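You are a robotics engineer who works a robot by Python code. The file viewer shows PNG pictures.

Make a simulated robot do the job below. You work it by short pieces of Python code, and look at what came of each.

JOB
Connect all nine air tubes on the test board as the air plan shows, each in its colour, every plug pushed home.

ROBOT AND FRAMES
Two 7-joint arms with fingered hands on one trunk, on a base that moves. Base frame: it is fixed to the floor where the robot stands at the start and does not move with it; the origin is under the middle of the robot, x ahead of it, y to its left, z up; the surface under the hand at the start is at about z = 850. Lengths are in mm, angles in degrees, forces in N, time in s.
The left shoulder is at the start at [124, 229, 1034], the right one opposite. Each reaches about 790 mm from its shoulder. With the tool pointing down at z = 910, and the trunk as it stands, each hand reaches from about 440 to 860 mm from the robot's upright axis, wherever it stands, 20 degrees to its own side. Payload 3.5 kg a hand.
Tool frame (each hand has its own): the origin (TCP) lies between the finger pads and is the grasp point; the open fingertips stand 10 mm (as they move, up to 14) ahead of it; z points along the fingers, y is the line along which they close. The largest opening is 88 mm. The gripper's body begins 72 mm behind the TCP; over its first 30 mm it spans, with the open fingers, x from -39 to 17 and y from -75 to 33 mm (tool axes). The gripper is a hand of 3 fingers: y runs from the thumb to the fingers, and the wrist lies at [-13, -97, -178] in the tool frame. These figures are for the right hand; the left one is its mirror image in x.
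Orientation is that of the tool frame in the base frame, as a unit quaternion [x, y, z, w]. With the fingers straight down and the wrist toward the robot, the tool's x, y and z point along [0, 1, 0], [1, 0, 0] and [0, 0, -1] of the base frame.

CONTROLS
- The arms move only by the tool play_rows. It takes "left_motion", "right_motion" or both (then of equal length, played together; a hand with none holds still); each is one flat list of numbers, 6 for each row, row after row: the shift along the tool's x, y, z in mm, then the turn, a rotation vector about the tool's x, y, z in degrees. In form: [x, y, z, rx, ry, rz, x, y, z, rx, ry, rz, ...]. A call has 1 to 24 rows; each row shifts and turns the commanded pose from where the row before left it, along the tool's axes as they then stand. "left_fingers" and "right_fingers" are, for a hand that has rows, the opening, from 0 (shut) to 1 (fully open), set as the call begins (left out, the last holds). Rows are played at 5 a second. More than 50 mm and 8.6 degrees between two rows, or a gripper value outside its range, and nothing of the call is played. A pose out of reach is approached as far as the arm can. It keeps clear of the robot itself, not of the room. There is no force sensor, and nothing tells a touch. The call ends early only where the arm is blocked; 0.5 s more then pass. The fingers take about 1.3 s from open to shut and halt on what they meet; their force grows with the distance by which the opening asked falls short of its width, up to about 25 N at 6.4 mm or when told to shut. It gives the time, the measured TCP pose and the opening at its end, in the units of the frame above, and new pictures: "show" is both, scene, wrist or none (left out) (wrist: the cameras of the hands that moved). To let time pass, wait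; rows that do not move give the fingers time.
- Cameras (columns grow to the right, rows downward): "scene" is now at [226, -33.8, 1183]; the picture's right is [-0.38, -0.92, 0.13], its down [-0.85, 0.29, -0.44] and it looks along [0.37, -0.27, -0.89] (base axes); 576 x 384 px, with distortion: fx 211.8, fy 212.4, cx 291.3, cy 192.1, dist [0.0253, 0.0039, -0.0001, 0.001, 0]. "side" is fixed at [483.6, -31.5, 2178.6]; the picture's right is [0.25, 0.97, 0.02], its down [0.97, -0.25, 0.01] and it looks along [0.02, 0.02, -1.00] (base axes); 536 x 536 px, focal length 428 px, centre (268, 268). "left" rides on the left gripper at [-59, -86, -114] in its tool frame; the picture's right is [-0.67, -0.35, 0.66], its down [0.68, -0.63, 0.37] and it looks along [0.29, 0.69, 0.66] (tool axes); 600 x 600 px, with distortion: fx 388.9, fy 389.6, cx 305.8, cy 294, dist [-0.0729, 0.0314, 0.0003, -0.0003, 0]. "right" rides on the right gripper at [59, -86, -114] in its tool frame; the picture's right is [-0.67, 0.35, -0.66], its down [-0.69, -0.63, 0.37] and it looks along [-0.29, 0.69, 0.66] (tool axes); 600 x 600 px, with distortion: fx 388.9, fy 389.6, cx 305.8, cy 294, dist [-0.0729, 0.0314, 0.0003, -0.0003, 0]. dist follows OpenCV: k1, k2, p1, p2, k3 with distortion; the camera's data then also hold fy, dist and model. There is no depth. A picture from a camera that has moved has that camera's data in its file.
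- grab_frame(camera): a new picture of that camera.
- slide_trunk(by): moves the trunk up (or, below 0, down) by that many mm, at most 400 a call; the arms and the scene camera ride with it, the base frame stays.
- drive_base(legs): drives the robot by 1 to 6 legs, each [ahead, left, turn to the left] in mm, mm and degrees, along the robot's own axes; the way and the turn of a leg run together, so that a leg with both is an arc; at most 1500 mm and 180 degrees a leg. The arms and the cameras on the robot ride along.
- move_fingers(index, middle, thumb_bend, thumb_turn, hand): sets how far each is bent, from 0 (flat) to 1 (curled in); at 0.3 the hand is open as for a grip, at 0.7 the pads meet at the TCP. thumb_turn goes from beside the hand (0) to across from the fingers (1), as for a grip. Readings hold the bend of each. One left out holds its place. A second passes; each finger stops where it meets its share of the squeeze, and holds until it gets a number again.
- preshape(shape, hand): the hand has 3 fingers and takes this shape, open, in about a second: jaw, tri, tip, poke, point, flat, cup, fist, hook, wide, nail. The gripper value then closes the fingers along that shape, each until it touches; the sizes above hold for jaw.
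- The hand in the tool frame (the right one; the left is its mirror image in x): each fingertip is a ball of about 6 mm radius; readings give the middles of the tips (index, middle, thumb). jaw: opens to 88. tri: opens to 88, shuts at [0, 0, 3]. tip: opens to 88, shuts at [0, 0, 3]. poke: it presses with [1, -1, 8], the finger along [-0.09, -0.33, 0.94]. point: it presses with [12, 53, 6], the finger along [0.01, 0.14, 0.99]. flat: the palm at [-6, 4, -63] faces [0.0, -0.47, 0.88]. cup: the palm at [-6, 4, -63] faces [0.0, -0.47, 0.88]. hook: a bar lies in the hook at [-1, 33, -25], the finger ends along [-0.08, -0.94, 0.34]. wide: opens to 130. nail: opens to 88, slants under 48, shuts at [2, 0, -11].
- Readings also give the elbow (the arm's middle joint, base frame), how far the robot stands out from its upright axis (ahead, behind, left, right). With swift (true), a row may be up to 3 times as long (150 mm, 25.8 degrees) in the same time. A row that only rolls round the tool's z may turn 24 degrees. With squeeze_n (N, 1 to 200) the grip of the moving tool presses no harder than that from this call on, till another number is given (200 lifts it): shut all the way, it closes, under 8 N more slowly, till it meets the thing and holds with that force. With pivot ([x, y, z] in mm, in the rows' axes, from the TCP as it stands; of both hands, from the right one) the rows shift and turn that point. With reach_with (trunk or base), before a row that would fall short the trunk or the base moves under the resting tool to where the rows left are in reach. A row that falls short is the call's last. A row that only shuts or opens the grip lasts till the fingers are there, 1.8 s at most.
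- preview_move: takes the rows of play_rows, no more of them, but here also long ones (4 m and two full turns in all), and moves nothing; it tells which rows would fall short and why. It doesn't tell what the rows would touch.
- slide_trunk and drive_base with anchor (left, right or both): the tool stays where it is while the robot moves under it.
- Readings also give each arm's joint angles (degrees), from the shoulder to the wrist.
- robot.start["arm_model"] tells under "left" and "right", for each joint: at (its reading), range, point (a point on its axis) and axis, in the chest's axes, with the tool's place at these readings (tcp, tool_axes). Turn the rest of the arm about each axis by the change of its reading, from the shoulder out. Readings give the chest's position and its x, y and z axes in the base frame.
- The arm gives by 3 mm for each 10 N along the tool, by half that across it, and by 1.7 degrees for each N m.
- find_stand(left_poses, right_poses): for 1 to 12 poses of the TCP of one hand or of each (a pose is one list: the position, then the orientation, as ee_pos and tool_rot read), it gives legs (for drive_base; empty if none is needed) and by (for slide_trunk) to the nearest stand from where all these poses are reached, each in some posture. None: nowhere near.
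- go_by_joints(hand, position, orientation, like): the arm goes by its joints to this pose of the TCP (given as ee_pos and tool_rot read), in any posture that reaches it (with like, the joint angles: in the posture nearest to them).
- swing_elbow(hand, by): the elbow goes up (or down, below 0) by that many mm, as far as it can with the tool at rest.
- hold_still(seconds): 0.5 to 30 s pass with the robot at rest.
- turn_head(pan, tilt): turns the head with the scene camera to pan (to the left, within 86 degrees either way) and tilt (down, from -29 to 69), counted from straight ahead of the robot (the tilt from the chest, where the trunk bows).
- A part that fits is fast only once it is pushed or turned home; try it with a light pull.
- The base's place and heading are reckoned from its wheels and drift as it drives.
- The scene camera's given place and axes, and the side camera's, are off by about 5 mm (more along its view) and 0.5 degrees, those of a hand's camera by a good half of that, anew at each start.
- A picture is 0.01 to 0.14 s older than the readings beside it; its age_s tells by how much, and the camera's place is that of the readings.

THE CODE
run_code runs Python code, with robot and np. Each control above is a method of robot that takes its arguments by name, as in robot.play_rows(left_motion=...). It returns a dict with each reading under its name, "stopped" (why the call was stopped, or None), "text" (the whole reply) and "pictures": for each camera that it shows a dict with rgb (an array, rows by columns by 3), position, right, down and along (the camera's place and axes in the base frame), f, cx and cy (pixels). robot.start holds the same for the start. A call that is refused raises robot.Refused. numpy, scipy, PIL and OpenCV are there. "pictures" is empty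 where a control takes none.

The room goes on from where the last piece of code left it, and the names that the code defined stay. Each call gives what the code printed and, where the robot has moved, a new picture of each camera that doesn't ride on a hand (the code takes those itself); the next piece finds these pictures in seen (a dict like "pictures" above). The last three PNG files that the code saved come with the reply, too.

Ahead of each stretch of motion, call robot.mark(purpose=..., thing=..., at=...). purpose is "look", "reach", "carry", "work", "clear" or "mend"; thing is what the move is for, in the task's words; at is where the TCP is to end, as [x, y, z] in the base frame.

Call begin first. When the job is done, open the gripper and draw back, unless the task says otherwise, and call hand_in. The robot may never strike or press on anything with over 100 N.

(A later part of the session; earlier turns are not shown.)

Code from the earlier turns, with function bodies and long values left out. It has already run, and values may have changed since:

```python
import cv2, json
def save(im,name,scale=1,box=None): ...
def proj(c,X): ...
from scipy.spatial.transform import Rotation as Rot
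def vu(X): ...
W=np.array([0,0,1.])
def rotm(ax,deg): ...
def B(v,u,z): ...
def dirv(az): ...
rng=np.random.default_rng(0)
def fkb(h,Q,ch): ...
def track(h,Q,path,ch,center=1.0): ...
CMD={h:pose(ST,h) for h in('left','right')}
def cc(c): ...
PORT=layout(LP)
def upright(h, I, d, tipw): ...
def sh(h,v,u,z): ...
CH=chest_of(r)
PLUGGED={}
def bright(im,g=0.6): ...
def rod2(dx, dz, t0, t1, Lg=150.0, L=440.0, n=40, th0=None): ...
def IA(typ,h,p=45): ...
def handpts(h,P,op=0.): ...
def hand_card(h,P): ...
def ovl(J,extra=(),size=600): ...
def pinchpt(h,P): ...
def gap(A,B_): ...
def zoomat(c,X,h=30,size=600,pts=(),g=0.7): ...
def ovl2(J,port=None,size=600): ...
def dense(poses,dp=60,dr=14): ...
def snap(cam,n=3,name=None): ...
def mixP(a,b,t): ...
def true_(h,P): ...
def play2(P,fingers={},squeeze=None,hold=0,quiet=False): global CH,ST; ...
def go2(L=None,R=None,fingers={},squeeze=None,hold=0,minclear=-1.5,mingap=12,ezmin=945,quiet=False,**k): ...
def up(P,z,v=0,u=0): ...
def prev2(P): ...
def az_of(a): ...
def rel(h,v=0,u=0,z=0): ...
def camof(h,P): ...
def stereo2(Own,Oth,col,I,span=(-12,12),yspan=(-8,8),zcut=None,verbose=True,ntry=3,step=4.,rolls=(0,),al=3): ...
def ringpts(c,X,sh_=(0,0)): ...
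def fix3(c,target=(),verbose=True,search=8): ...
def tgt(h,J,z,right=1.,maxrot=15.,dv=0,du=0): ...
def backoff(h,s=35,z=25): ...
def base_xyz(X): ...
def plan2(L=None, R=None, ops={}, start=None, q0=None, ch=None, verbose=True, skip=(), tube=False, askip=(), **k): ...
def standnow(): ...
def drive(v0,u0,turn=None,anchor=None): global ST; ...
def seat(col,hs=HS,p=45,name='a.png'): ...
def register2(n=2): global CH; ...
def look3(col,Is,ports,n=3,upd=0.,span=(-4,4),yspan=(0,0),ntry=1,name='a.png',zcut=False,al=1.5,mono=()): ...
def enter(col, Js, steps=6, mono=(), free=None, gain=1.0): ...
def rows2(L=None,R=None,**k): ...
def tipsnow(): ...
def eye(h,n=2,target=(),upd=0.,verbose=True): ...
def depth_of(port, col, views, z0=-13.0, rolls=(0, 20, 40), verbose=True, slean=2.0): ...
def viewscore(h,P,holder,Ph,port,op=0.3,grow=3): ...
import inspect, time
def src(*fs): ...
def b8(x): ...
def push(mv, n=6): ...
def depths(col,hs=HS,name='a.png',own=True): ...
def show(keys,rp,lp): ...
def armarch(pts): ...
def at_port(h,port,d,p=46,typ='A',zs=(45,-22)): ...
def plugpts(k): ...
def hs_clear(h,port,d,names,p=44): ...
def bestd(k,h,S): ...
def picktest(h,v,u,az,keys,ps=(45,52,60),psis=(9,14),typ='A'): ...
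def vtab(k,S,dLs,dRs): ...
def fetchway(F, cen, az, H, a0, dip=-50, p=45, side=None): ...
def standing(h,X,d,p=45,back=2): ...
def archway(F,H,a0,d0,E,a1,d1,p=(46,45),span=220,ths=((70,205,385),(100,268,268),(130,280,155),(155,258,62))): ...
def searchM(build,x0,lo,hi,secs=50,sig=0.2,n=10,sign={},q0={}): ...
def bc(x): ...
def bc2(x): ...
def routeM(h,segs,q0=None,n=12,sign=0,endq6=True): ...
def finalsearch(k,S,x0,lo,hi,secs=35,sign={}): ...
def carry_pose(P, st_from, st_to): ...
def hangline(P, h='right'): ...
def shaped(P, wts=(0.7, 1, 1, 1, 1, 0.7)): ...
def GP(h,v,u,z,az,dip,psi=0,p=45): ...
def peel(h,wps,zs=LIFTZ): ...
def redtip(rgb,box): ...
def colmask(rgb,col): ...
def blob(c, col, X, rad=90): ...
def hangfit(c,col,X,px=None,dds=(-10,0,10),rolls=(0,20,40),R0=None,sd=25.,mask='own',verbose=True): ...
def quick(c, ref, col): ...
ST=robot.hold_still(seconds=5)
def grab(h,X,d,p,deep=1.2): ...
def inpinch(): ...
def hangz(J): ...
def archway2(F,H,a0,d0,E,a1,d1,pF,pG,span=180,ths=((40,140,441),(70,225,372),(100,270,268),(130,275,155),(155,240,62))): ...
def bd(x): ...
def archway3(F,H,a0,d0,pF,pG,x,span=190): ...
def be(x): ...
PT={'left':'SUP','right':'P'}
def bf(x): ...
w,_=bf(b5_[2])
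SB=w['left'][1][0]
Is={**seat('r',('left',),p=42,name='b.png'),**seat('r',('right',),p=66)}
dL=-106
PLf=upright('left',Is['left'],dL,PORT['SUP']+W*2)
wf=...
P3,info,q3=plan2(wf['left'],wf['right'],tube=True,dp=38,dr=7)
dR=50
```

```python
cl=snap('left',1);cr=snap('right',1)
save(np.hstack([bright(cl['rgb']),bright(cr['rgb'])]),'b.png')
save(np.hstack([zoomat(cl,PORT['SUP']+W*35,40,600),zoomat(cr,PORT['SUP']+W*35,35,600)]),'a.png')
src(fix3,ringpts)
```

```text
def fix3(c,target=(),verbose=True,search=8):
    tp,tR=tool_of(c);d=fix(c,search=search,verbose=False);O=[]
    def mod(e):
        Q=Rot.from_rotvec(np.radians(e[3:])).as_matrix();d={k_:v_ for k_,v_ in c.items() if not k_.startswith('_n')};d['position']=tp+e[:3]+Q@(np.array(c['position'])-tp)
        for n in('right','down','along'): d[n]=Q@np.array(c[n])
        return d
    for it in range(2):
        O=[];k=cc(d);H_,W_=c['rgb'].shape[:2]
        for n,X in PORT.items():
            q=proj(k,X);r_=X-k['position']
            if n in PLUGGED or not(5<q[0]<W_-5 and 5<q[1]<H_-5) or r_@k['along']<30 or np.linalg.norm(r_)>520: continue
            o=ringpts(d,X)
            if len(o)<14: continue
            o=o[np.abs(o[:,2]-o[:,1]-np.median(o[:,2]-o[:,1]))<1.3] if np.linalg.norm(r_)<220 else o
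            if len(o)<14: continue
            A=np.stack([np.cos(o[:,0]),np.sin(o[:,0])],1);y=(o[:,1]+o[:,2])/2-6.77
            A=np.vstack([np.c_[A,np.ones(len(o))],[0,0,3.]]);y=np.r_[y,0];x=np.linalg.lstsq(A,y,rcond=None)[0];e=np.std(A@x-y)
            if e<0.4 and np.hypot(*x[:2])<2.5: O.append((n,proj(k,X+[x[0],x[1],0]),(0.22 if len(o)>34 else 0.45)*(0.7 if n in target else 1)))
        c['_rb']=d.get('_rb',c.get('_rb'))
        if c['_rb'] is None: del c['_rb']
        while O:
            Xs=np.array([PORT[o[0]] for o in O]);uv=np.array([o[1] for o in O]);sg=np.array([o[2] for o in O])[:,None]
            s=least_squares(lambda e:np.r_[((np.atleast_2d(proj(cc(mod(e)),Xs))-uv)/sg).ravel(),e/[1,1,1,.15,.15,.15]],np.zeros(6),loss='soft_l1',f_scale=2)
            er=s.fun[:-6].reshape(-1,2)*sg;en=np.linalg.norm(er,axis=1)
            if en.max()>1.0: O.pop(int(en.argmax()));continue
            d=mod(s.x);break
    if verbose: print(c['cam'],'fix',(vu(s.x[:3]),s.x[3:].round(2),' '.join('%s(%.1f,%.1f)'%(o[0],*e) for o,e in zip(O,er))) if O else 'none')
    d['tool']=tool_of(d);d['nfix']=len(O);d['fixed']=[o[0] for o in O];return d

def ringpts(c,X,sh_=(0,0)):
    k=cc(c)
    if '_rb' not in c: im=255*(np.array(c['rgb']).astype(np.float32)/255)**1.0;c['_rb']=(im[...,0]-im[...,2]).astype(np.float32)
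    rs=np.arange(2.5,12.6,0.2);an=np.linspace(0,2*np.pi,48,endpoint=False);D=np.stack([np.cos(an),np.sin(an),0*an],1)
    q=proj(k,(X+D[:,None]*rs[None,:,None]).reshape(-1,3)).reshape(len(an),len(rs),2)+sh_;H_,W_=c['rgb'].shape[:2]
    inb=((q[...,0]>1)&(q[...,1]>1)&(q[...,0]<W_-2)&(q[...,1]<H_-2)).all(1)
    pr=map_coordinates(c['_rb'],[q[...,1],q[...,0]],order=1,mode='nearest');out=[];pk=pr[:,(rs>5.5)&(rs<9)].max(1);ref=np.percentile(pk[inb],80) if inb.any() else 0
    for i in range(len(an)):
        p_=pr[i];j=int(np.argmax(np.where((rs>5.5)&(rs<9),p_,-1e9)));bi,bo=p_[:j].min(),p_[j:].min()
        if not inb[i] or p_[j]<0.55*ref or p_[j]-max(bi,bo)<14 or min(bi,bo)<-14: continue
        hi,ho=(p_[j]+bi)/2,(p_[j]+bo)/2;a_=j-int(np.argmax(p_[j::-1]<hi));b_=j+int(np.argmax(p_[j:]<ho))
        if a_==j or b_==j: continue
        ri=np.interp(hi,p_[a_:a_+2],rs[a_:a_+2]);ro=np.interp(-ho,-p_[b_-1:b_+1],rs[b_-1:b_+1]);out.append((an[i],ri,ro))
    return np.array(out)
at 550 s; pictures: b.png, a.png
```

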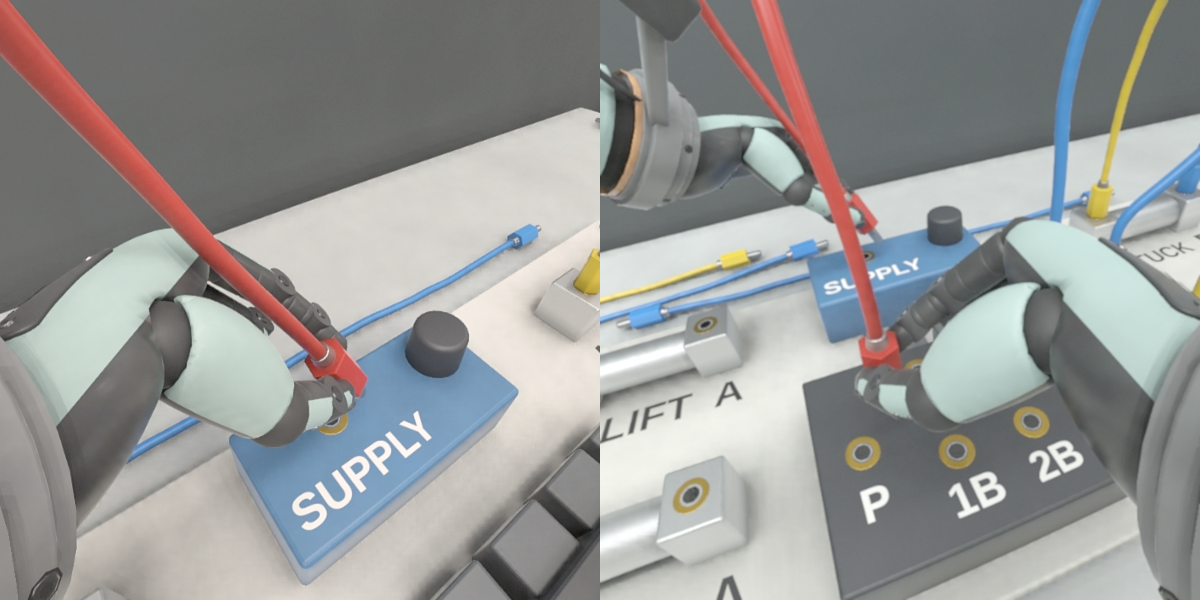

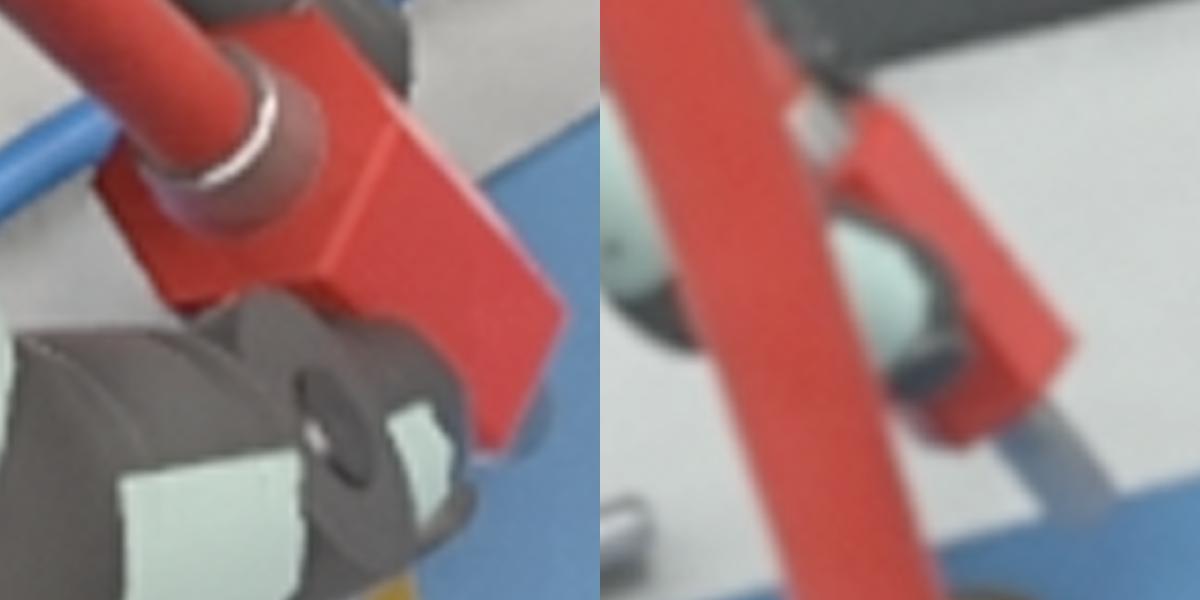

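```python
EI_=150.**3
def shoot(Y,x0,t0,n0,gj,n=22,L=440.):
    # Y: (m,6) moment/1e4 and force/100 at the first end
    m=len(Y);ds=L/n;S=np.zeros((m,4,3));S[:,0]=x0;S[:,1]=t0;S[:,2]=n0;S[:,3]=Y[:,:3]*1e4;F0=Y[:,3:]*100;X=[S[:,0].copy()]
    def f(S,s):
        t,nn,M=S[:,1],S[:,2],S[:,3];mt=(M*t).sum(1,keepdims=True);om=(M-mt*t)/EI_+mt*t/(gj*EI_);F=F0+W*s
        return np.stack([t,np.cross(om,t),np.cross(om,nn),np.cross(F,t)],1)
    for i in range(n):
        k1=f(S,i*ds);k2=f(S+k1*ds/2,(i+.5)*ds);k3=f(S+k2*ds/2,(i+.5)*ds);k4=f(S+k3*ds,(i+1)*ds);S=S+(k1+2*k2+2*k3+k4)*ds/6;X.append(S[:,0].copy())
    return S,np.array(X),F0+W*L
def ends(h,P,p):
    a=P[1]@IA('A',h,p)['a'];y=P[1][:,1]*(-1 if h=='right' else 1);return pinchpt(h,P)+2*a,a,y
def rod3(EL,ER,delta,Y0,gj=0.77,it=8):
    cL,aL,yL=EL;cR,aR_,yR=ER;t0=-aL;n0=rotm(t0,delta)@yL;x0=cL+18*t0;x1=cR-18*aR_;n1=-yR;R1=np.stack([aR_,n1,np.cross(aR_,n1)],1);Y=np.array(Y0,float)
    for k in range(it):
        S,X,FL=shoot(np.vstack([Y,Y+np.eye(6)*1e-3]),x0,t0,n0,gj);t=S[:,1]/np.linalg.norm(S[:,1],axis=1)[:,None];nn=S[:,2]-(S[:,2]*t).sum(1)[:,None]*t;nn/=np.linalg.norm(nn,axis=1)[:,None]
        e=np.c_[(S[:,0]-x1)/100,Rot.from_matrix(np.stack([t,nn,np.cross(t,nn)],2)@R1.T).as_rotvec()];er=np.abs(e[0]).max()
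        if er<2e-3: break
        d=np.linalg.solve((e[1:]-e[0]).T/1e-3,-e[0]);Y=Y+d*min(1,1.5/np.abs(d).max())
    ML=Y[:3]*1e4+18*np.cross(t0,Y[3:]*100);MR=-S[0,3]+18*np.cross(aR_,FL[0])
    return dict(Y=Y,X=X[:,0],err=er,hinge=np.array([ML@yL,MR@yR])/1e3,side=np.array([ML@np.cross(aL,yL),MR@np.cross(aR_,yR)])/1e3,tw=Y[:3]@t0*10)
def rodto(PL,pL,PR,pR,delta,gj=0.77,state=None,n=8):
    # by small steps from a plain upright arch (or from a state) to these hand poses
    if state is None:
        cL,aL,yL=ends('left',PL,pL);cR,aR_,yR=ends('right',PR,pR);ca=az_of(cR-cL);r_=rod2(220,0,90,-90)
        A=(standing('left',cL,ca,45),45,standing('right',cL+dirv(ca)*220,ca+180,45),45,0.);Y=np.r_[dirv(ca+90)*(-0.7),dirv(ca)*(-2.4)-W*2.2]
        Y=rod3(ends('left',A[0],45),ends('right',A[2],45),0,Y,gj,25)['Y']
    else: A,Y=state
    for t in np.linspace(0,1,n+1)[1:]:
        r_=rod3(ends('left',mixP(A[0],PL,t),A[1]+(pL-A[1])*t),ends('right',mixP(A[2],PR,t),A[3]+(pR-A[3])*t),A[4]+(delta-A[4])*t,Y,gj);Y=r_['Y']
    r_['state']=((PL,pL,PR,pR,delta),Y);return r_
PLn,PRn=true_('left',CMD['left']),true_('right',CMD['right'])
print('hinge dirs',az_of(ends('left',PLn,44)[2]),az_of(ends('right',PRn,60)[2]))
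DEL=-58.6
for gj in(0.77,1.5,0.4):
    for pL in(44,30,18):
        r_=rodto(PLn,pL,PRn,60,DEL,gj);print(gj,pL,'hinge',r_['hinge'].round(),'side',r_['side'].round(),'tw %.0f err %.3f'%(r_['tw'],r_['err']),'apex',vu(r_['X'][r_['X'][:,2].argmax()]).round())
sdn=seen['side'];sdn['cam']='side'
ims=[]
for c in(sdn,cl,cr):
    im=bright(c['rgb']).copy()
    for gj,colr in((0.77,(0,255,0)),(1.5,(255,0,255))):
        for x in rodto(PLn,20,PRn,60,DEL,gj)['X']: cv2.circle(im,tuple(int(y) for y in proj(cc(c),x)),1 if c is sdn else 3,colr,-1)
    ims.append(cv2.resize(im[230:350,220:340],(600,600)) if c is sdn else im)
save(np.hstack(ims),'a.png')
```

```text
hinge dirs -14.09711197141839 140.00000000000003
0.77 44 hinge [-15. -17.] side [-21. -13.] tw -9 err 0.000 apex [ 552.  182. 1136.]
0.77 30 hinge [-17. -11.] side [-18. -15.] tw -7 err 0.000 apex [ 556.  214. 1128.]
0.77 18 hinge [-18.  -5.] side [-15. -17.] tw -6 err 0.000 apex [ 539.  236. 1118.]
1.5 44 hinge [-23. -23.] side [-18.  -7.] tw -16 err 0.000 apex [ 552.  182. 1136.]
1.5 30 hinge [-23. -16.] side [-15. -11.] tw -14 err 0.000 apex [ 556.  214. 1128.]
1.5 18 hinge [-23.  -9.] side [-12. -13.] tw -12 err 0.000 apex [ 538.  235. 1119.]
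0.4 44 hinge [-10. -13.] side [-22. -16.] tw -5 err 0.000 apex [ 552.  181. 1135.]
0.4 30 hinge [-14.  -8.] side [-20. -18.] tw -4 err 0.000 apex [ 557.  214. 1128.]
0.4 18 hinge [-15.  -3.] side [-17. -19.] tw -3 err 0.000 apex [ 539.  237. 1118.]
at 550 s; pictures: a.png
```

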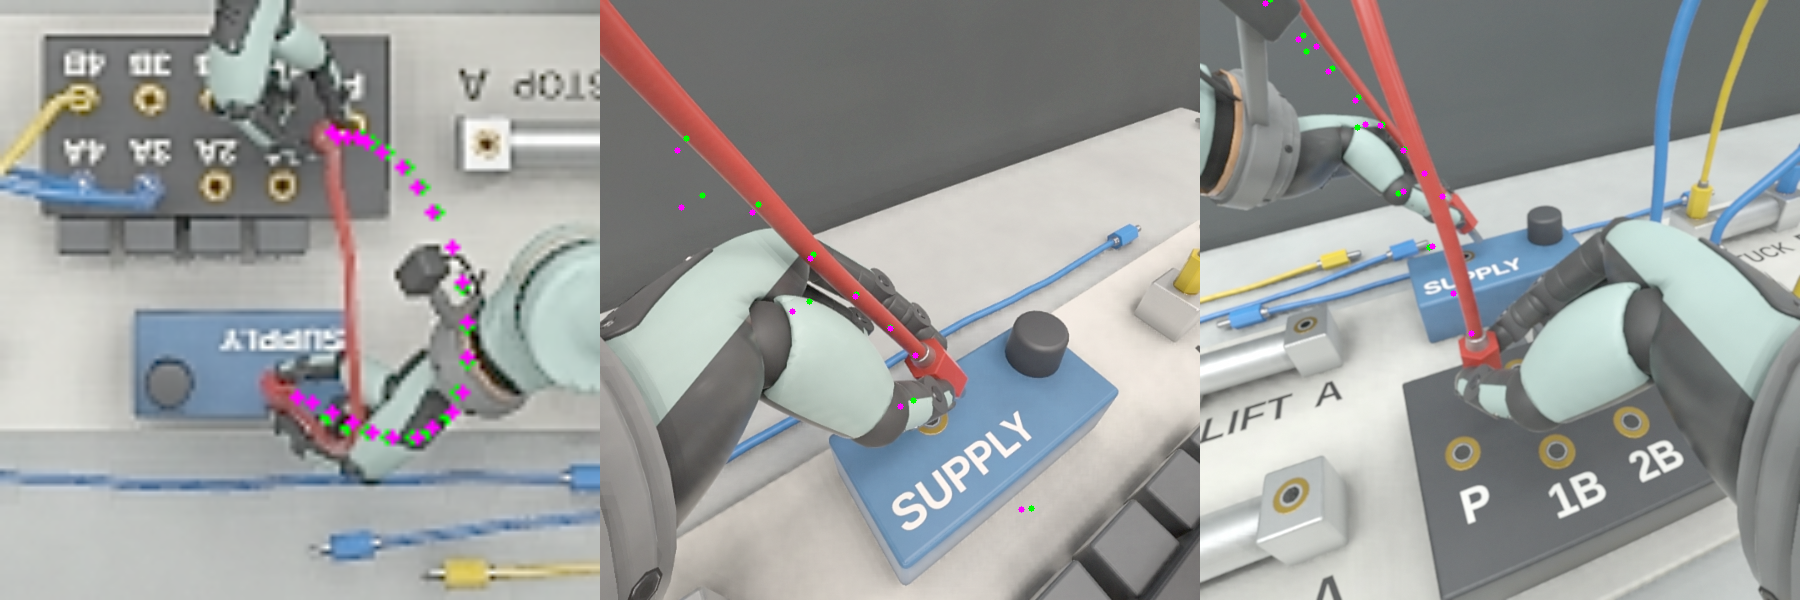

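```python
def hingetab(lp,rp,dLs,dRs,delta,gj=1.0):
    print('hinge L/R; dR',dRs)
    for dL in dLs:
        row=[];st=None
        for dR in dRs:
            r_=rodto(standing('left',PORT[lp]+W*27,dL),45,standing('right',PORT[rp]+W*20,dR),45,delta,gj,st,6 if st is None else 2);st=r_['state'];row.append('%4d/%-4d'%tuple(r_['hinge']))
        print('%5d'%dL,' '.join(row))
t0=time.time()
hingetab('SUP','P',[-45,-60,-75,-90,-105,-120,-135,-150],[0,20,40,60,80],DEL);print(time.time()-t0)
for pr in(40,45,50,55):
    r_=rodto(PLn,20,PRn,pr,DEL,1.0);print(pr,r_['hinge'].round(),[proj(cc(cr),r_['X'][i]).round().tolist() for i in(-1,-3,-5)])
JR=stereo2(cr,None,'r',IA('A','right',48),(-8,8),(0,0),rolls=(0,15,-15));JL=stereo2(cl,None,'r',IA('A','left',18),(-12,12),(-4,4),rolls=(0,15,-15))
save(np.hstack([ovl(JL),ovl(JR)]),'a.png')
```

```text
hinge L/R; dR [0, 20, 40, 60, 80]
  -45    6/-19     4/-22     2/-24     0/-24    -1/-23 
  -60    3/-20     0/-22    -1/-23    -3/-23    -5/-21 
  -75    0/-20    -2/-21    -4/-22    -6/-21    -9/-19 
  -90   -2/-20    -4/-20    -7/-21    -9/-20   -11/-17 
 -105   -5/-19    -7/-20    -9/-19   -11/-18   -14/-15 
 -120   -7/-19    -9/-19   -11/-18   -13/-16   -15/-13 
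 -135   -9/-19   -11/-18   -13/-17   -14/-14   -16/-11 
 -150  -11/-18   -12/-17   -14/-15   -15/-12   -16/-9  
4.91433572769165
40 [-9. -1.] [[285.0, 336.0], [283.0, 251.0], [257.0, 114.0]]
45 [-12.  -3.] [[281.0, 335.0], [269.0, 249.0], [231.0, 114.0]]
50 [-14.  -4.] [[278.0, 335.0], [256.0, 247.0], [206.0, 116.0]]
55 [-17.  -6.] [[275.0, 334.0], [243.0, 247.0], [182.0, 121.0]]
right in hand: pitch 50.6 yaw -0.2 along 0.9 out 0.2 y -0.4 support [0.87] med 0.10 [35] lean [-0.3 -0.4] alts []
left in hand: pitch 17.0 yaw 6.8 along 3.1 out 2.2 y -0.3 support [0.77] med 0.09 [34] lean [ -1.3 -27.5] alts [[-5.0, 2.4, 1.7], [1.5, 7.0, 1.9]]
at 550 s; pictures: a.png
```

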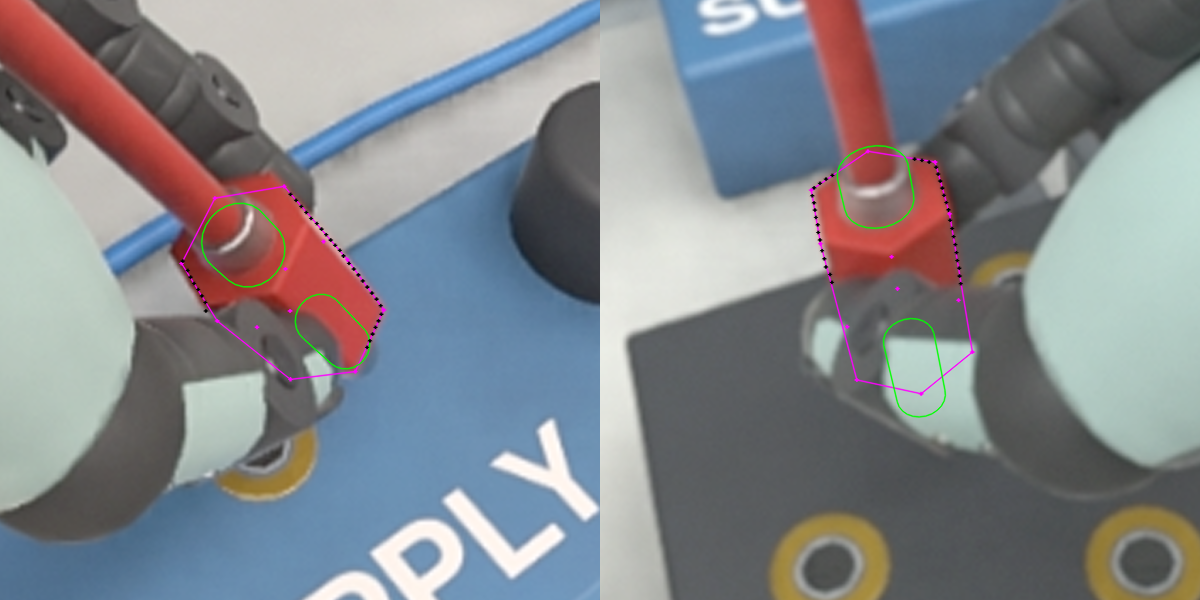

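```python
def sight(h,P,port,X):
    o=np.array(camof(h,P)['position']);Xd=np.array([np.interp(np.linspace(0,len(X)-1,90),np.arange(len(X)),X[:,j]) for j in range(3)]).T;m=999
    for z in(0,12,30):
        T_=PORT[port]+W*z;d=T_-o;L=np.linalg.norm(d);d/=L;s=(Xd-o)@d;k=(s>10)&(s<L-45)
        if k.any(): m=min(m,(np.linalg.norm(Xd-o-np.outer(s,d),axis=1)[k]*L/s[k]-3*L/s[k]).min())
    return m
st_now=rodto(PLn,17,PRn,50,DEL,1.0)['state'];res=[];t0=time.time()
for dR in(30,50):
    PRf=standing('right',PORT['P']+W*30,dR,50)
    for i in range(160):
        if time.time()-t0>80*(1+(dR==50)): break
        X=B(rng.uniform(470,640),rng.uniform(280,480),rng.uniform(950,1030));ch_=az_of(PORT['P']-X);dL=ch_-rng.uniform(5,45);pn=rng.uniform(40,58)
        if dL>0: dL-=360
        PL_=standing('left',X,dL,pn);v_,dist,az,dip=viewscore('left',PL_,'right',PRf,'P',0.05)
        if v_<0.85: continue
        T=track('left',ST['left_joint angles'],dense([PLn,PL_],50,12),CH)
        if T['err'][0]>1 or T['mg'][0]<10 or min(T['card'][0],hand_card('left',PL_))<20: continue
        r1=rodto(PL_,20,PRf,50,DEL,1.0,st_now,5);r2=rodto(PL_,45,PRf,50,DEL,1.0,r1['state'],2)
        res.append((dR,vu(X).round(),round(dL),round(pn),round(v_,2),round(dist),round(az),r1['hinge'].round(),r2['hinge'].round(),round(min(sight('left',PL_,'P',r1['X']),sight('left',PL_,'P',r2['X']))),round(T['mg'][0])))
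res.sort(key=lambda r:-(min(r[7][0],30)*.5+min(r[8][0],10)-abs(r[7][1])-abs(r[8][1])+min(r[9],15)))
for r in res[:14]: print(r)
```

```text
(30, array([547., 392., 973.]), -126, 53, 0.98, 365, -101, array([32., 10.]), array([13., -4.]), 68, 24)
(30, array([ 533.,  394., 1016.]), -132, 54, 0.98, 393, -101, array([40.,  7.]), array([21., -7.]), 60, 18)
(30, array([495., 432., 996.]), -114, 49, 0.96, 394, -88, array([43., 10.]), array([21., -4.]), 65, 23)
(50, array([ 555.,  382., 1012.]), -152, 53, 0.98, 395, -112, array([32., 10.]), array([17., -4.]), 64, 18)
(50, array([ 538.,  400., 1015.]), -149, 52, 0.98, 405, -106, array([33., 12.]), array([19., -2.]), 64, 17)
(50, array([556., 410., 999.]), -156, 45, 0.98, 404, -109, array([29., 14.]), array([14., -0.]), 66, 15)
(50, array([ 530.,  404., 1018.]), -152, 46, 0.98, 405, -104, array([29.,  8.]), array([15., -6.]), 60, 13)
(30, array([476., 427., 969.]), -127, 50, 0.98, 385, -88, array([30.,  9.]), array([11., -6.]), 73, 25)
(30, array([ 565.,  367., 1002.]), -140, 54, 0.98, 375, -110, array([33.,  7.]), array([15., -8.]), 65, 20)
(30, array([545., 368., 998.]), -138, 56, 0.98, 369, -106, array([30.,  4.]), array([ 13., -11.]), 65, 21)
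(30, array([ 507.,  421., 1022.]), -144, 54, 0.98, 419, -99, array([38., 11.]), array([24., -4.]), 57, 17)
(30, array([544., 413., 995.]), -127, 44, 0.94, 383, -99, array([36.,  9.]), array([14., -6.]), 60, 11)
(50, array([570., 381., 987.]), -149, 51, 1.0, 382, -113, array([30., 13.]), array([13., -2.]), 68, 18)
(50, array([596., 340., 977.]), -143, 58, 1.0, 357, -120, array([31., 14.]), array([13., -1.]), 72, 21)
at 550 s; pictures: none, as the robot has not moved
```

```python
Is={'left':JL,'right':JR};dR=35
wl=[standing('left',B(595,230,985),-112,50),standing('left',B(547,385,972),-127,53)]
wr=[mixP(true_('right',CMD['right']),upright('right',JR,dR,PORT['P']+W*25),0.7),upright('right',JR,dR,PORT['P']+W*12)]
P3,info,q3=plan2(wl,wr,dp=34,dr=6);ok=prev2(P3)
if ok and info['left']['card']>15 and info['right']['card']>15:
    robot.mark(purpose="carry",thing="red plug to P",at=base_xyz(wr[-1][0]))
    play2(P3,hold=1)
    Is['left']=seat('r',('left',),p=25,name='b.png')['left']
    Js=look3('r',{'right':JR},PT,2,upd=0.8,span=(-8,8),yspan=(-4,4),ntry=2);tipsnow();inpinch()
```

```text
left {'err': 0.0, 'mg': 24, 'ez': 1216, 'card': 60, 'self': 223, 'clear': ('index/supply', 39.0, 1), 'q': [84, 79, -122, 86, -133, -42, -55], 'arch': (135, '3A-GRIPA', 1), 'archend': 303}
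   right {'err': 0.0, 'mg': 24, 'ez': 973, 'card': 60, 'self': 37, 'clear': ('index/manifold', 33.3, 9), 'q': [33, 1, -39, 90, 9, -67, 115], 'arch': (60, '3A-GRIPA', 1), 'archend': 86}
   {'gap': (108, 0), 'rows': 9}
every row is in reach
left vu [544.8 384.2 977.1] meas-cmd(vu) [-6.7 -3.4  5.2] rot [ 0.   0.3 -0.2] w 9.9 q [  76   82 -110   88 -145  -37  -49] elbow [ 402.3  690.6 1263.3] t 555.3 stopped: None
right vu [453.6 189.4 937.2] meas-cmd(vu) [-4.7 -3.2  8.1] rot [ 0.   0.2 -0.2] w 12.4 q [ 38   8 -47  91  12 -68 127] elbow [ 19.5  55.4 990.6] t 555.3 stopped: None
left pads off their flats (deg) [-5.  5.] along [-3.1 -4.1] pitch 15 sup 0.80
right tip-P [ 0.3 -2.6 10.5] (coarse [ 0.3 -3.3 10.7] ) lean [-2.3 -2.4] p 54.2 yaw 0.3 along 3.4 sup [0.9  0.89] med 0.15 true-cmd [-6.5 -3.7  9.2] nfix 3 6
555.3 {'left': ([[-5.2, 9.7, 2.8], [-4.2, -11.5, 2.0]], 9.9), 'right': ([[0.2, 11.2, 3.4], [-0.2, -10.9, 1.9]], 12.4)}
left centre-pinch in tool [-4.3  0.5  3.3] along 2.1 yaw 1.4
right centre-pinch in tool [-0.5  0.   0.7] along 0.9 yaw -0.2
at 556 s; pictures: scene, side, b.png, a.png
```

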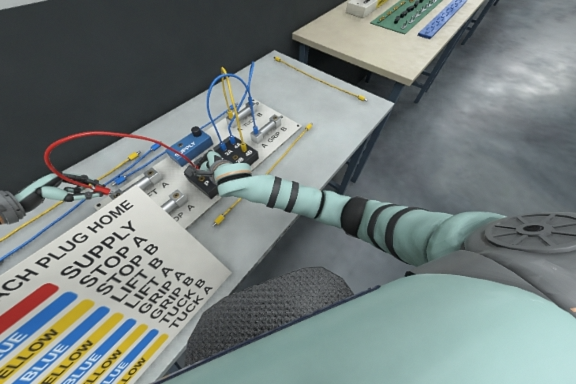

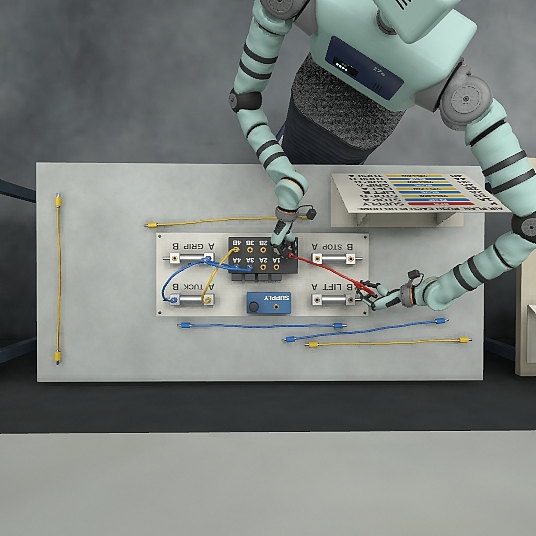

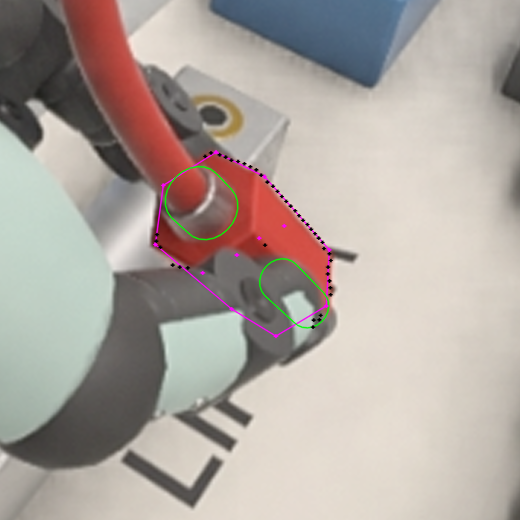

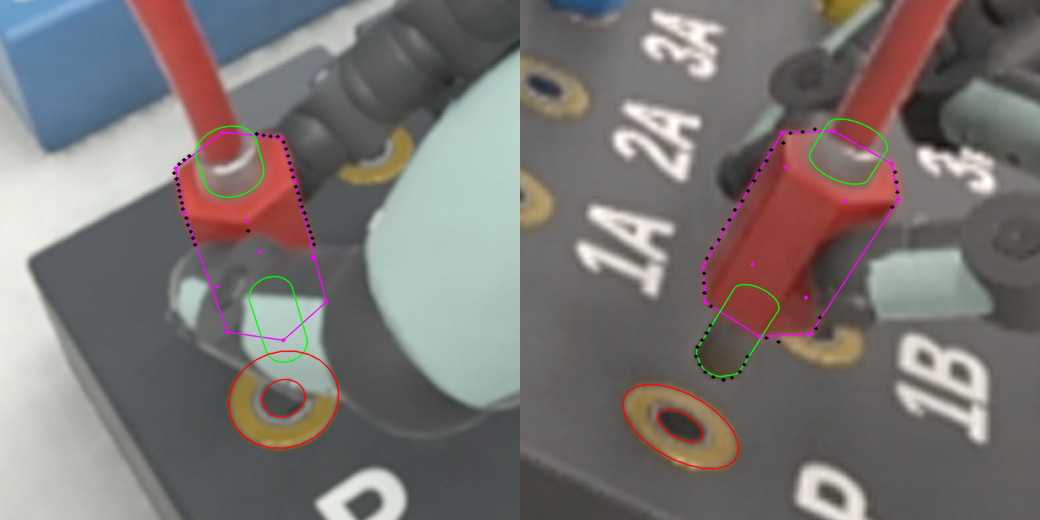

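```python
ok=prev2({'right':[None]+[tgt('right',Js['right'],z) for z in(1.4,-8,-16,-24)]})
if ok:
    robot.mark(purpose="work",thing="red plug into P",at=base_xyz(tgt('right',Js['right'],-1.2)[0]))
    FR={};Js,ok=enter('r',Js,3,free=FR);print(ok)
    Is['left']=seat('r',('left',),p=22,name='b.png')['left'];tipsnow()
```

```text
every row is in reach
   right hover
right tip-P [-0.4 -0.4  1.4] (coarse [-0.2  0.1  1.5] ) lean [-1. -2.] p 56.1 yaw 1.3 along 3.3 sup [0.8  0.89] med 0.15 true-cmd [-6.2 -2.9  8.7] nfix 2 7
   right in
right tip-P [-0.4  0.3 -1. ] (coarse [-0.4  0.4 -0.9] ) lean [-2. -1.] p 56.3 yaw -0.1 along 2.8 sup [0.87 0.9 ] med 0.13 true-cmd [-6.5 -3.2  8.3] nfix 2 6
True
left pads off their flats (deg) [-5. -0.] along [-3.6 -4.9] pitch 16 sup 0.77
558.0 {'left': ([[-5.2, 9.7, 2.8], [-5.3, -11.9, 1.9]], 9.9), 'right': ([[0.2, 11.2, 3.4], [0.6, -10.5, 2.3]], 12.5)}
at 559 s; pictures: scene, side, a.png, b.png
```

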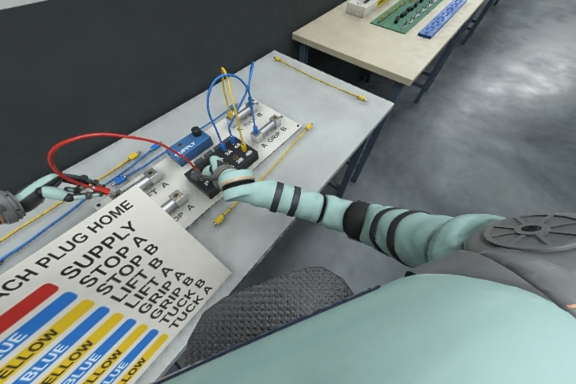

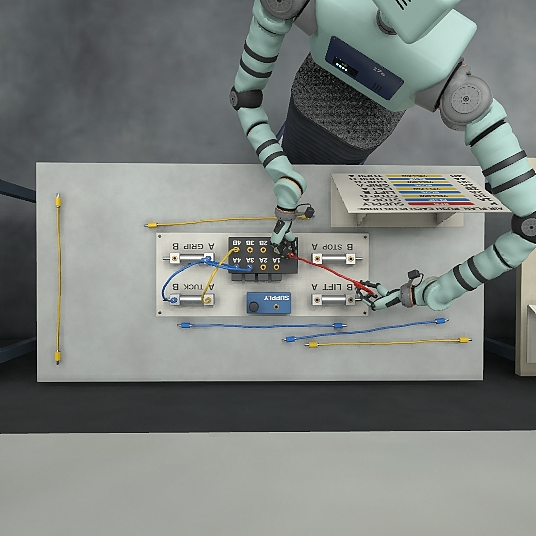

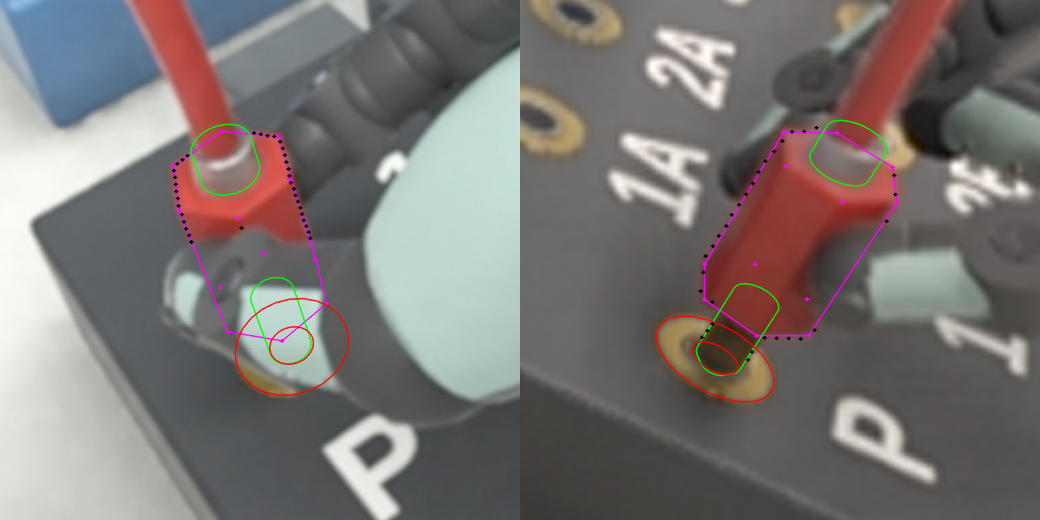

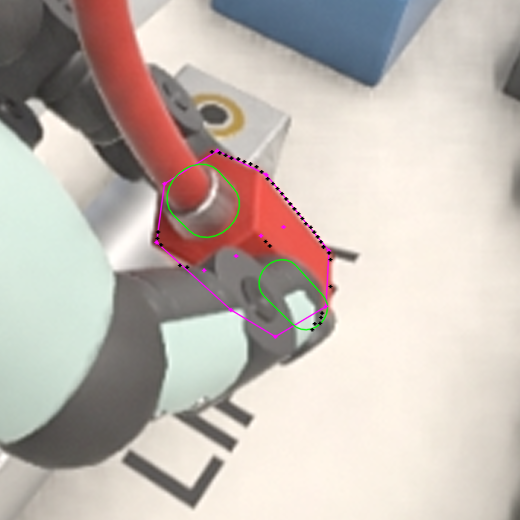

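```python
robot.mark(purpose="work",thing="push the red plug home in P",at=base_xyz(sh('right',0,0,-21)[0]))
push({'right':(-0.3,-0.3,21)})
D=depths('r',('right',));tipsnow()
```

```text
right vu [450.8 190.6 910.9] meas-cmd(vu) [-6.  -3.4 14.1] rot [-0.1  0.6 -0.5] w 8.3 q [ 35   8 -48  87   4 -58 128] elbow [  4.3  61.4 980.1] t 560.2 stopped: None
P depth 12.7 lean [-0.9  0.6] sup 0.80 med 0.17 [14, 36]
    right true-cmd [-6.9 -3.3 14.1] nfix 3 6
560.2 {'left': ([[-5.2, 9.7, 2.8], [-5.3, -11.9, 1.9]], 9.9), 'right': ([[0.4, 9.8, 2.6], [1.8, -7.6, 2.3]], 8.3)}
at 561 s; pictures: scene, side, a.png
```

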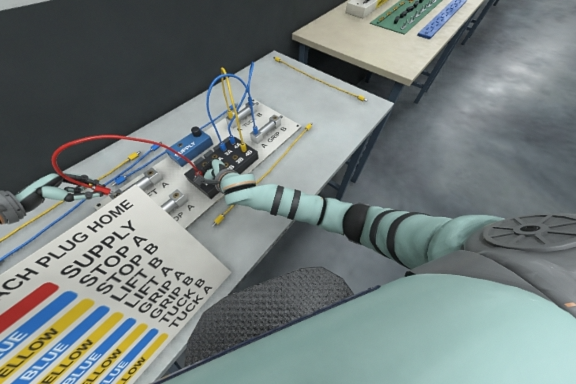

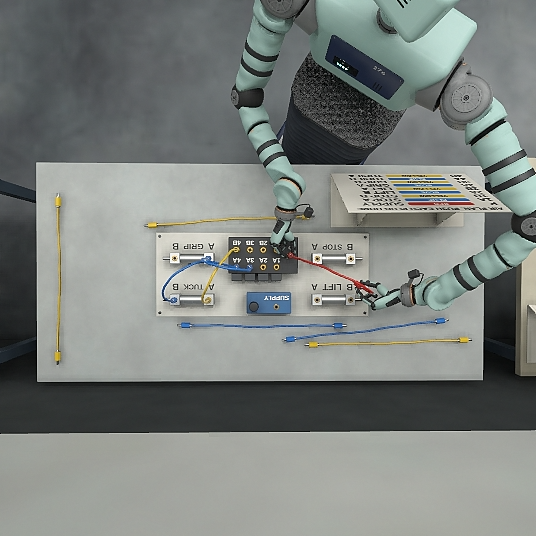

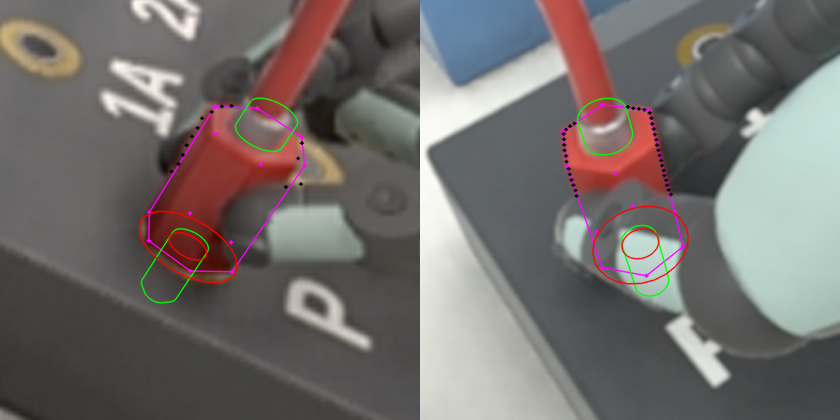

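```python
rows2(None,[rel('right',0,0,-2.5)],quiet=True)
D=depths('r',('right',),name='b.png')
robot.mark(purpose="work",thing="light pull on the red plug in P",at=base_xyz(sh('right',0,0,12)[0]))
rows2(None,[rel('right',0,0,z) for z in(5,9.5,12)])
D=depths('r',('right',));tipsnow()
```

```text
P depth 12.7 lean [-0.8 -0.3] sup 0.81 med 0.19 [15, 36]
    right true-cmd [-7.1 -3.  15.6] nfix 3 7
right vu [451.5 192.2 912.6] meas-cmd(vu) [-5.3 -1.7  6.3] rot [-0.1 -0.  -0.3] w 7.4 q [ 36   8 -49  88   6 -60 129] elbow [ 10.1  60.3 983.7] t 562.6 stopped: None
P depth 12.4 lean [-0.3 -1.2] sup 0.86 med 0.36 [17, 32]
    right true-cmd [-6.5 -2.4  7.7] nfix 3 5
562.6 {'left': ([[-5.2, 9.7, 2.8], [-5.3, -11.9, 1.9]], 9.9), 'right': ([[0.1, 10.0, 2.6], [-0.6, -10.1, 2.1]], 7.4)}
at 563 s; pictures: scene, side, b.png, a.png
```

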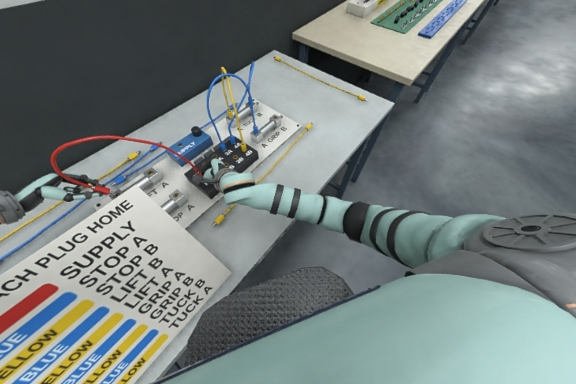

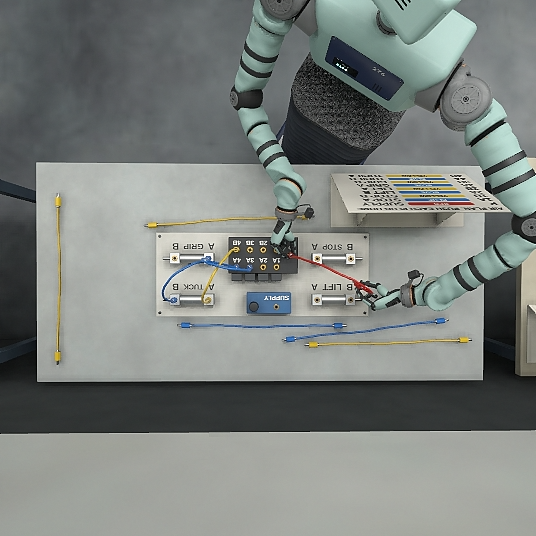

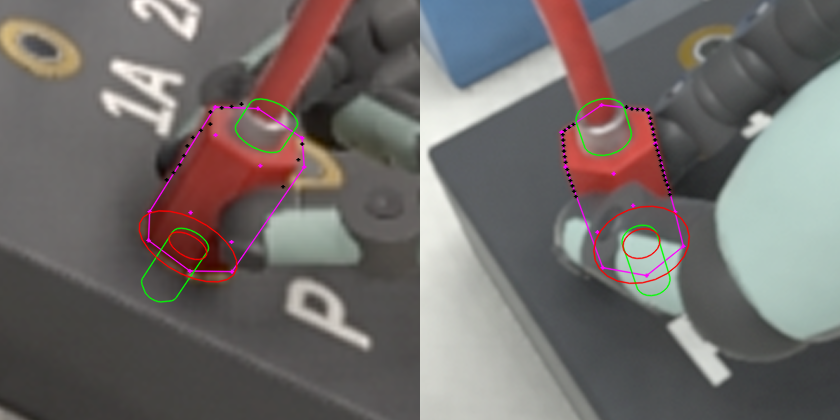

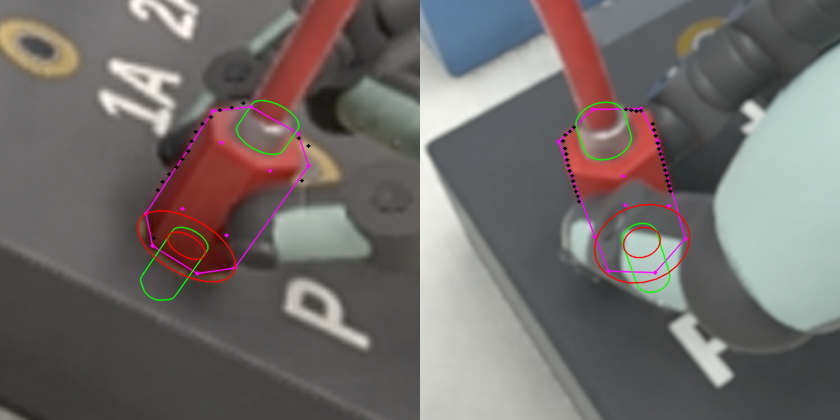

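```python
PLUGGED['P']='r'
br=up(backoff('right',30,40),0,0,-10)
P,info,_=plan2(None,[br],ops={'right':0.3});ok=prev2(P)
robot.mark(purpose="clear",thing="red plug in P",at=base_xyz(br[0]))
rows2([rel('left')],[rel('right',0,0,-1)],fingers={'left':0,'right':0.3},squeeze=7,hold=4,quiet=True)
if ok: go2(None,[br],minclear=-5)
Is['left']=seat('r',('left',),p=30,name='b.png')['left'];tipsnow();inpinch()
cl=eye('left',2,verbose=False);cr=eye('right',2,verbose=False)
J=depth_of('P','r',[(cl,None),(cr,'own')]);save(ovl2(J,'P',420),'a.png')
```

```text
right {'err': 0.0, 'mg': 33, 'ez': 978, 'card': 66, 'self': 73, 'clear': ('thumb/plugP', 13.4, 1), 'q': [33, 12, -42, 100, 15, -67, 122], 'arch': (79, '3A-GRIPA', 2), 'archend': 79}
   {'gap': (200, 0), 'rows': 2}
every row is in reach
right vu [428.  164.1 953.4] meas-cmd(vu) [-4.4 -2.5  7.1] rot [ 0.   0.2 -0.3] w 30.1 q [ 35  14 -45 100  14 -67 126] elbow [-10.   31.1 986. ] t 566.3 stopped: None
left pads off their flats (deg) [-8.  4.] along [-1.2 -0.9] pitch 25 sup 0.89
566.3 {'left': ([[0.4, 10.1, 4.0], [-0.9, -12.1, 2.2]], 10.1), 'right': ([[-0.3, 19.2, 3.0], [0.6, -20.7, 2.4]], 30.1)}
left centre-pinch in tool [-0.5 -0.3  1.8] along 1.5 yaw -6.4
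right centre-pinch in tool [-0.5  0.   0.7] along 0.9 yaw -0.2
P depth 12.7 lean [-1.  -0.4] sup 0.89 med 0.24 [33, 49]
at 567 s; pictures: scene, side, b.png, a.png
```

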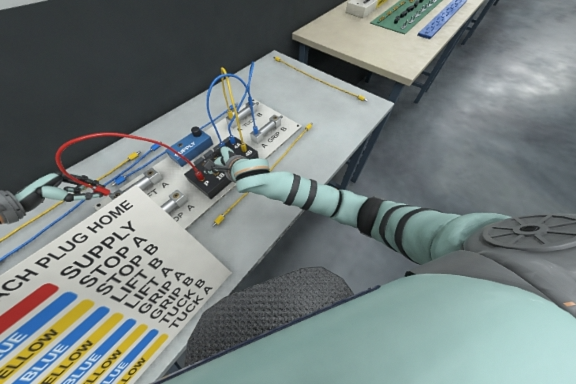

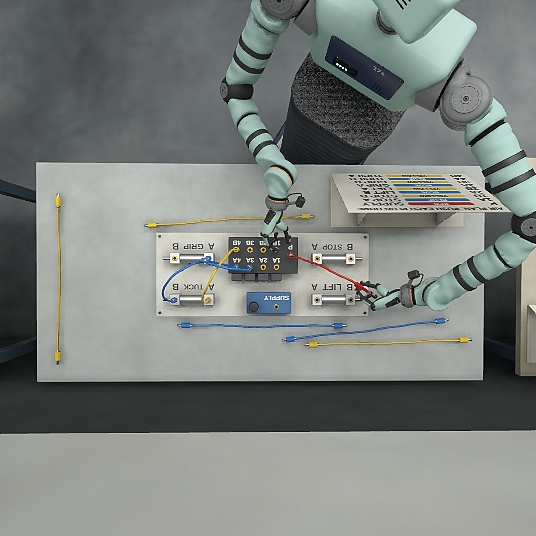

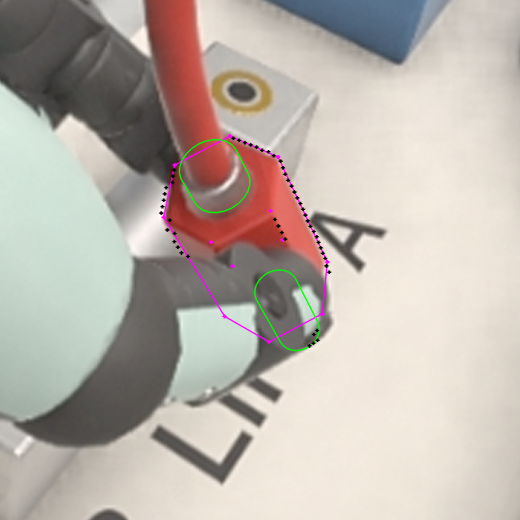

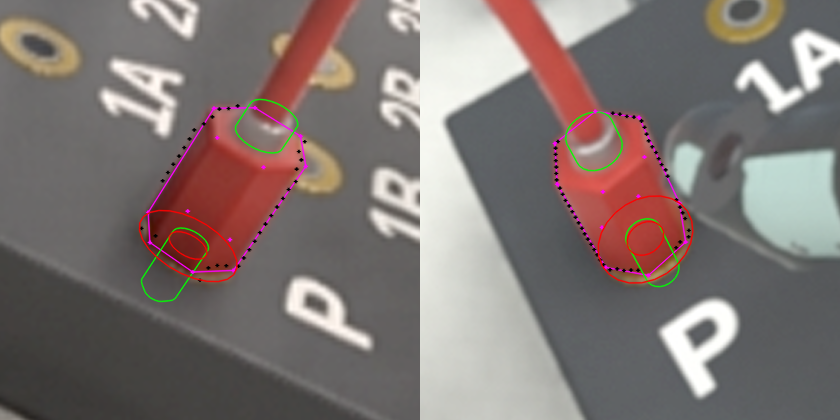

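```python
PRfix=standing('right',PORT['P']+W*13.5,35,45);print('P corner az',az_of(J['Rw'][:,0])%60)
for gj in(1.0,3.0):
    o=[]
    for dL in(-60,-75,-90,-105,-120,-135):
        r_=rodto(standing('left',PORT['SUP']+W*28,dL),45,PRfix,45,DEL,gj);o.append((dL,round(r_['hinge'][0]),round(r_['side'][0]),round(r_['tw']),round(gap((r_['X'][2:],np.full(21,3.)),handpts('left',standing('left',PORT['SUP']+W*28,dL))))))
    print(gj,o)
for dL in(-60,-75,-90,-105):
    ps=[true_('left',CMD['left']),standing('left',PORT['SUP']+B(0,60,110),(dL-127)/2)]+at_port('left','SUP',dL,45);T=track('left',ST['left_joint angles'],dense(ps,40,8),CH);print(dL,T['err'].round(1),T['mg'].round(),T['card'].round(),T['Q'][0].round(),vu(fkb('left',T['Q'],CH)[2][0,5]).round())
r_=rodto(true_('left',CMD['left']),28,PRfix,45,DEL,1.0);print('now',r_['hinge'].round())
```

```text
P corner az 40.56522645037322
1.0 [(-60, -1, -18, -16, -9), (-75, -4, -17, -14, 5), (-90, -6, -15, -12, 17), (-105, -8, -14, -10, 26), (-120, -10, -12, -8, 26), (-135, -12, -10, -6, 26)]
3.0 [(-60, -18, -20, -37, -4), (-75, -21, -16, -33, 9), (-90, -21, -11, -29, 25), (-105, -20, -8, -25, 25), (-120, -19, -5, -21, 26), (-135, -18, -4, -16, 26)]
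-60 [7.9] [4.] [29.] [  93.   24. -130.   66. -154.   56.   -8.] [ 458.  220. 1026.]
-75 [58.5] [4.] [37.] [ 101.   20. -143.   68. -160.   34.   18.] [ 464.  223. 1043.]
-90 [6.7] [4.] [-21.] [  61.   39.  -70.   65. -160.   33.  -71.] [ 521.  287. 1030.]
-105 [0.] [21.] [18.] [  72.   41.  -94.   58. -129.    7.  -77.] [ 552.  307. 1026.]
now [27.  3.]
at 567 s; pictures: none, as the robot has not moved
```

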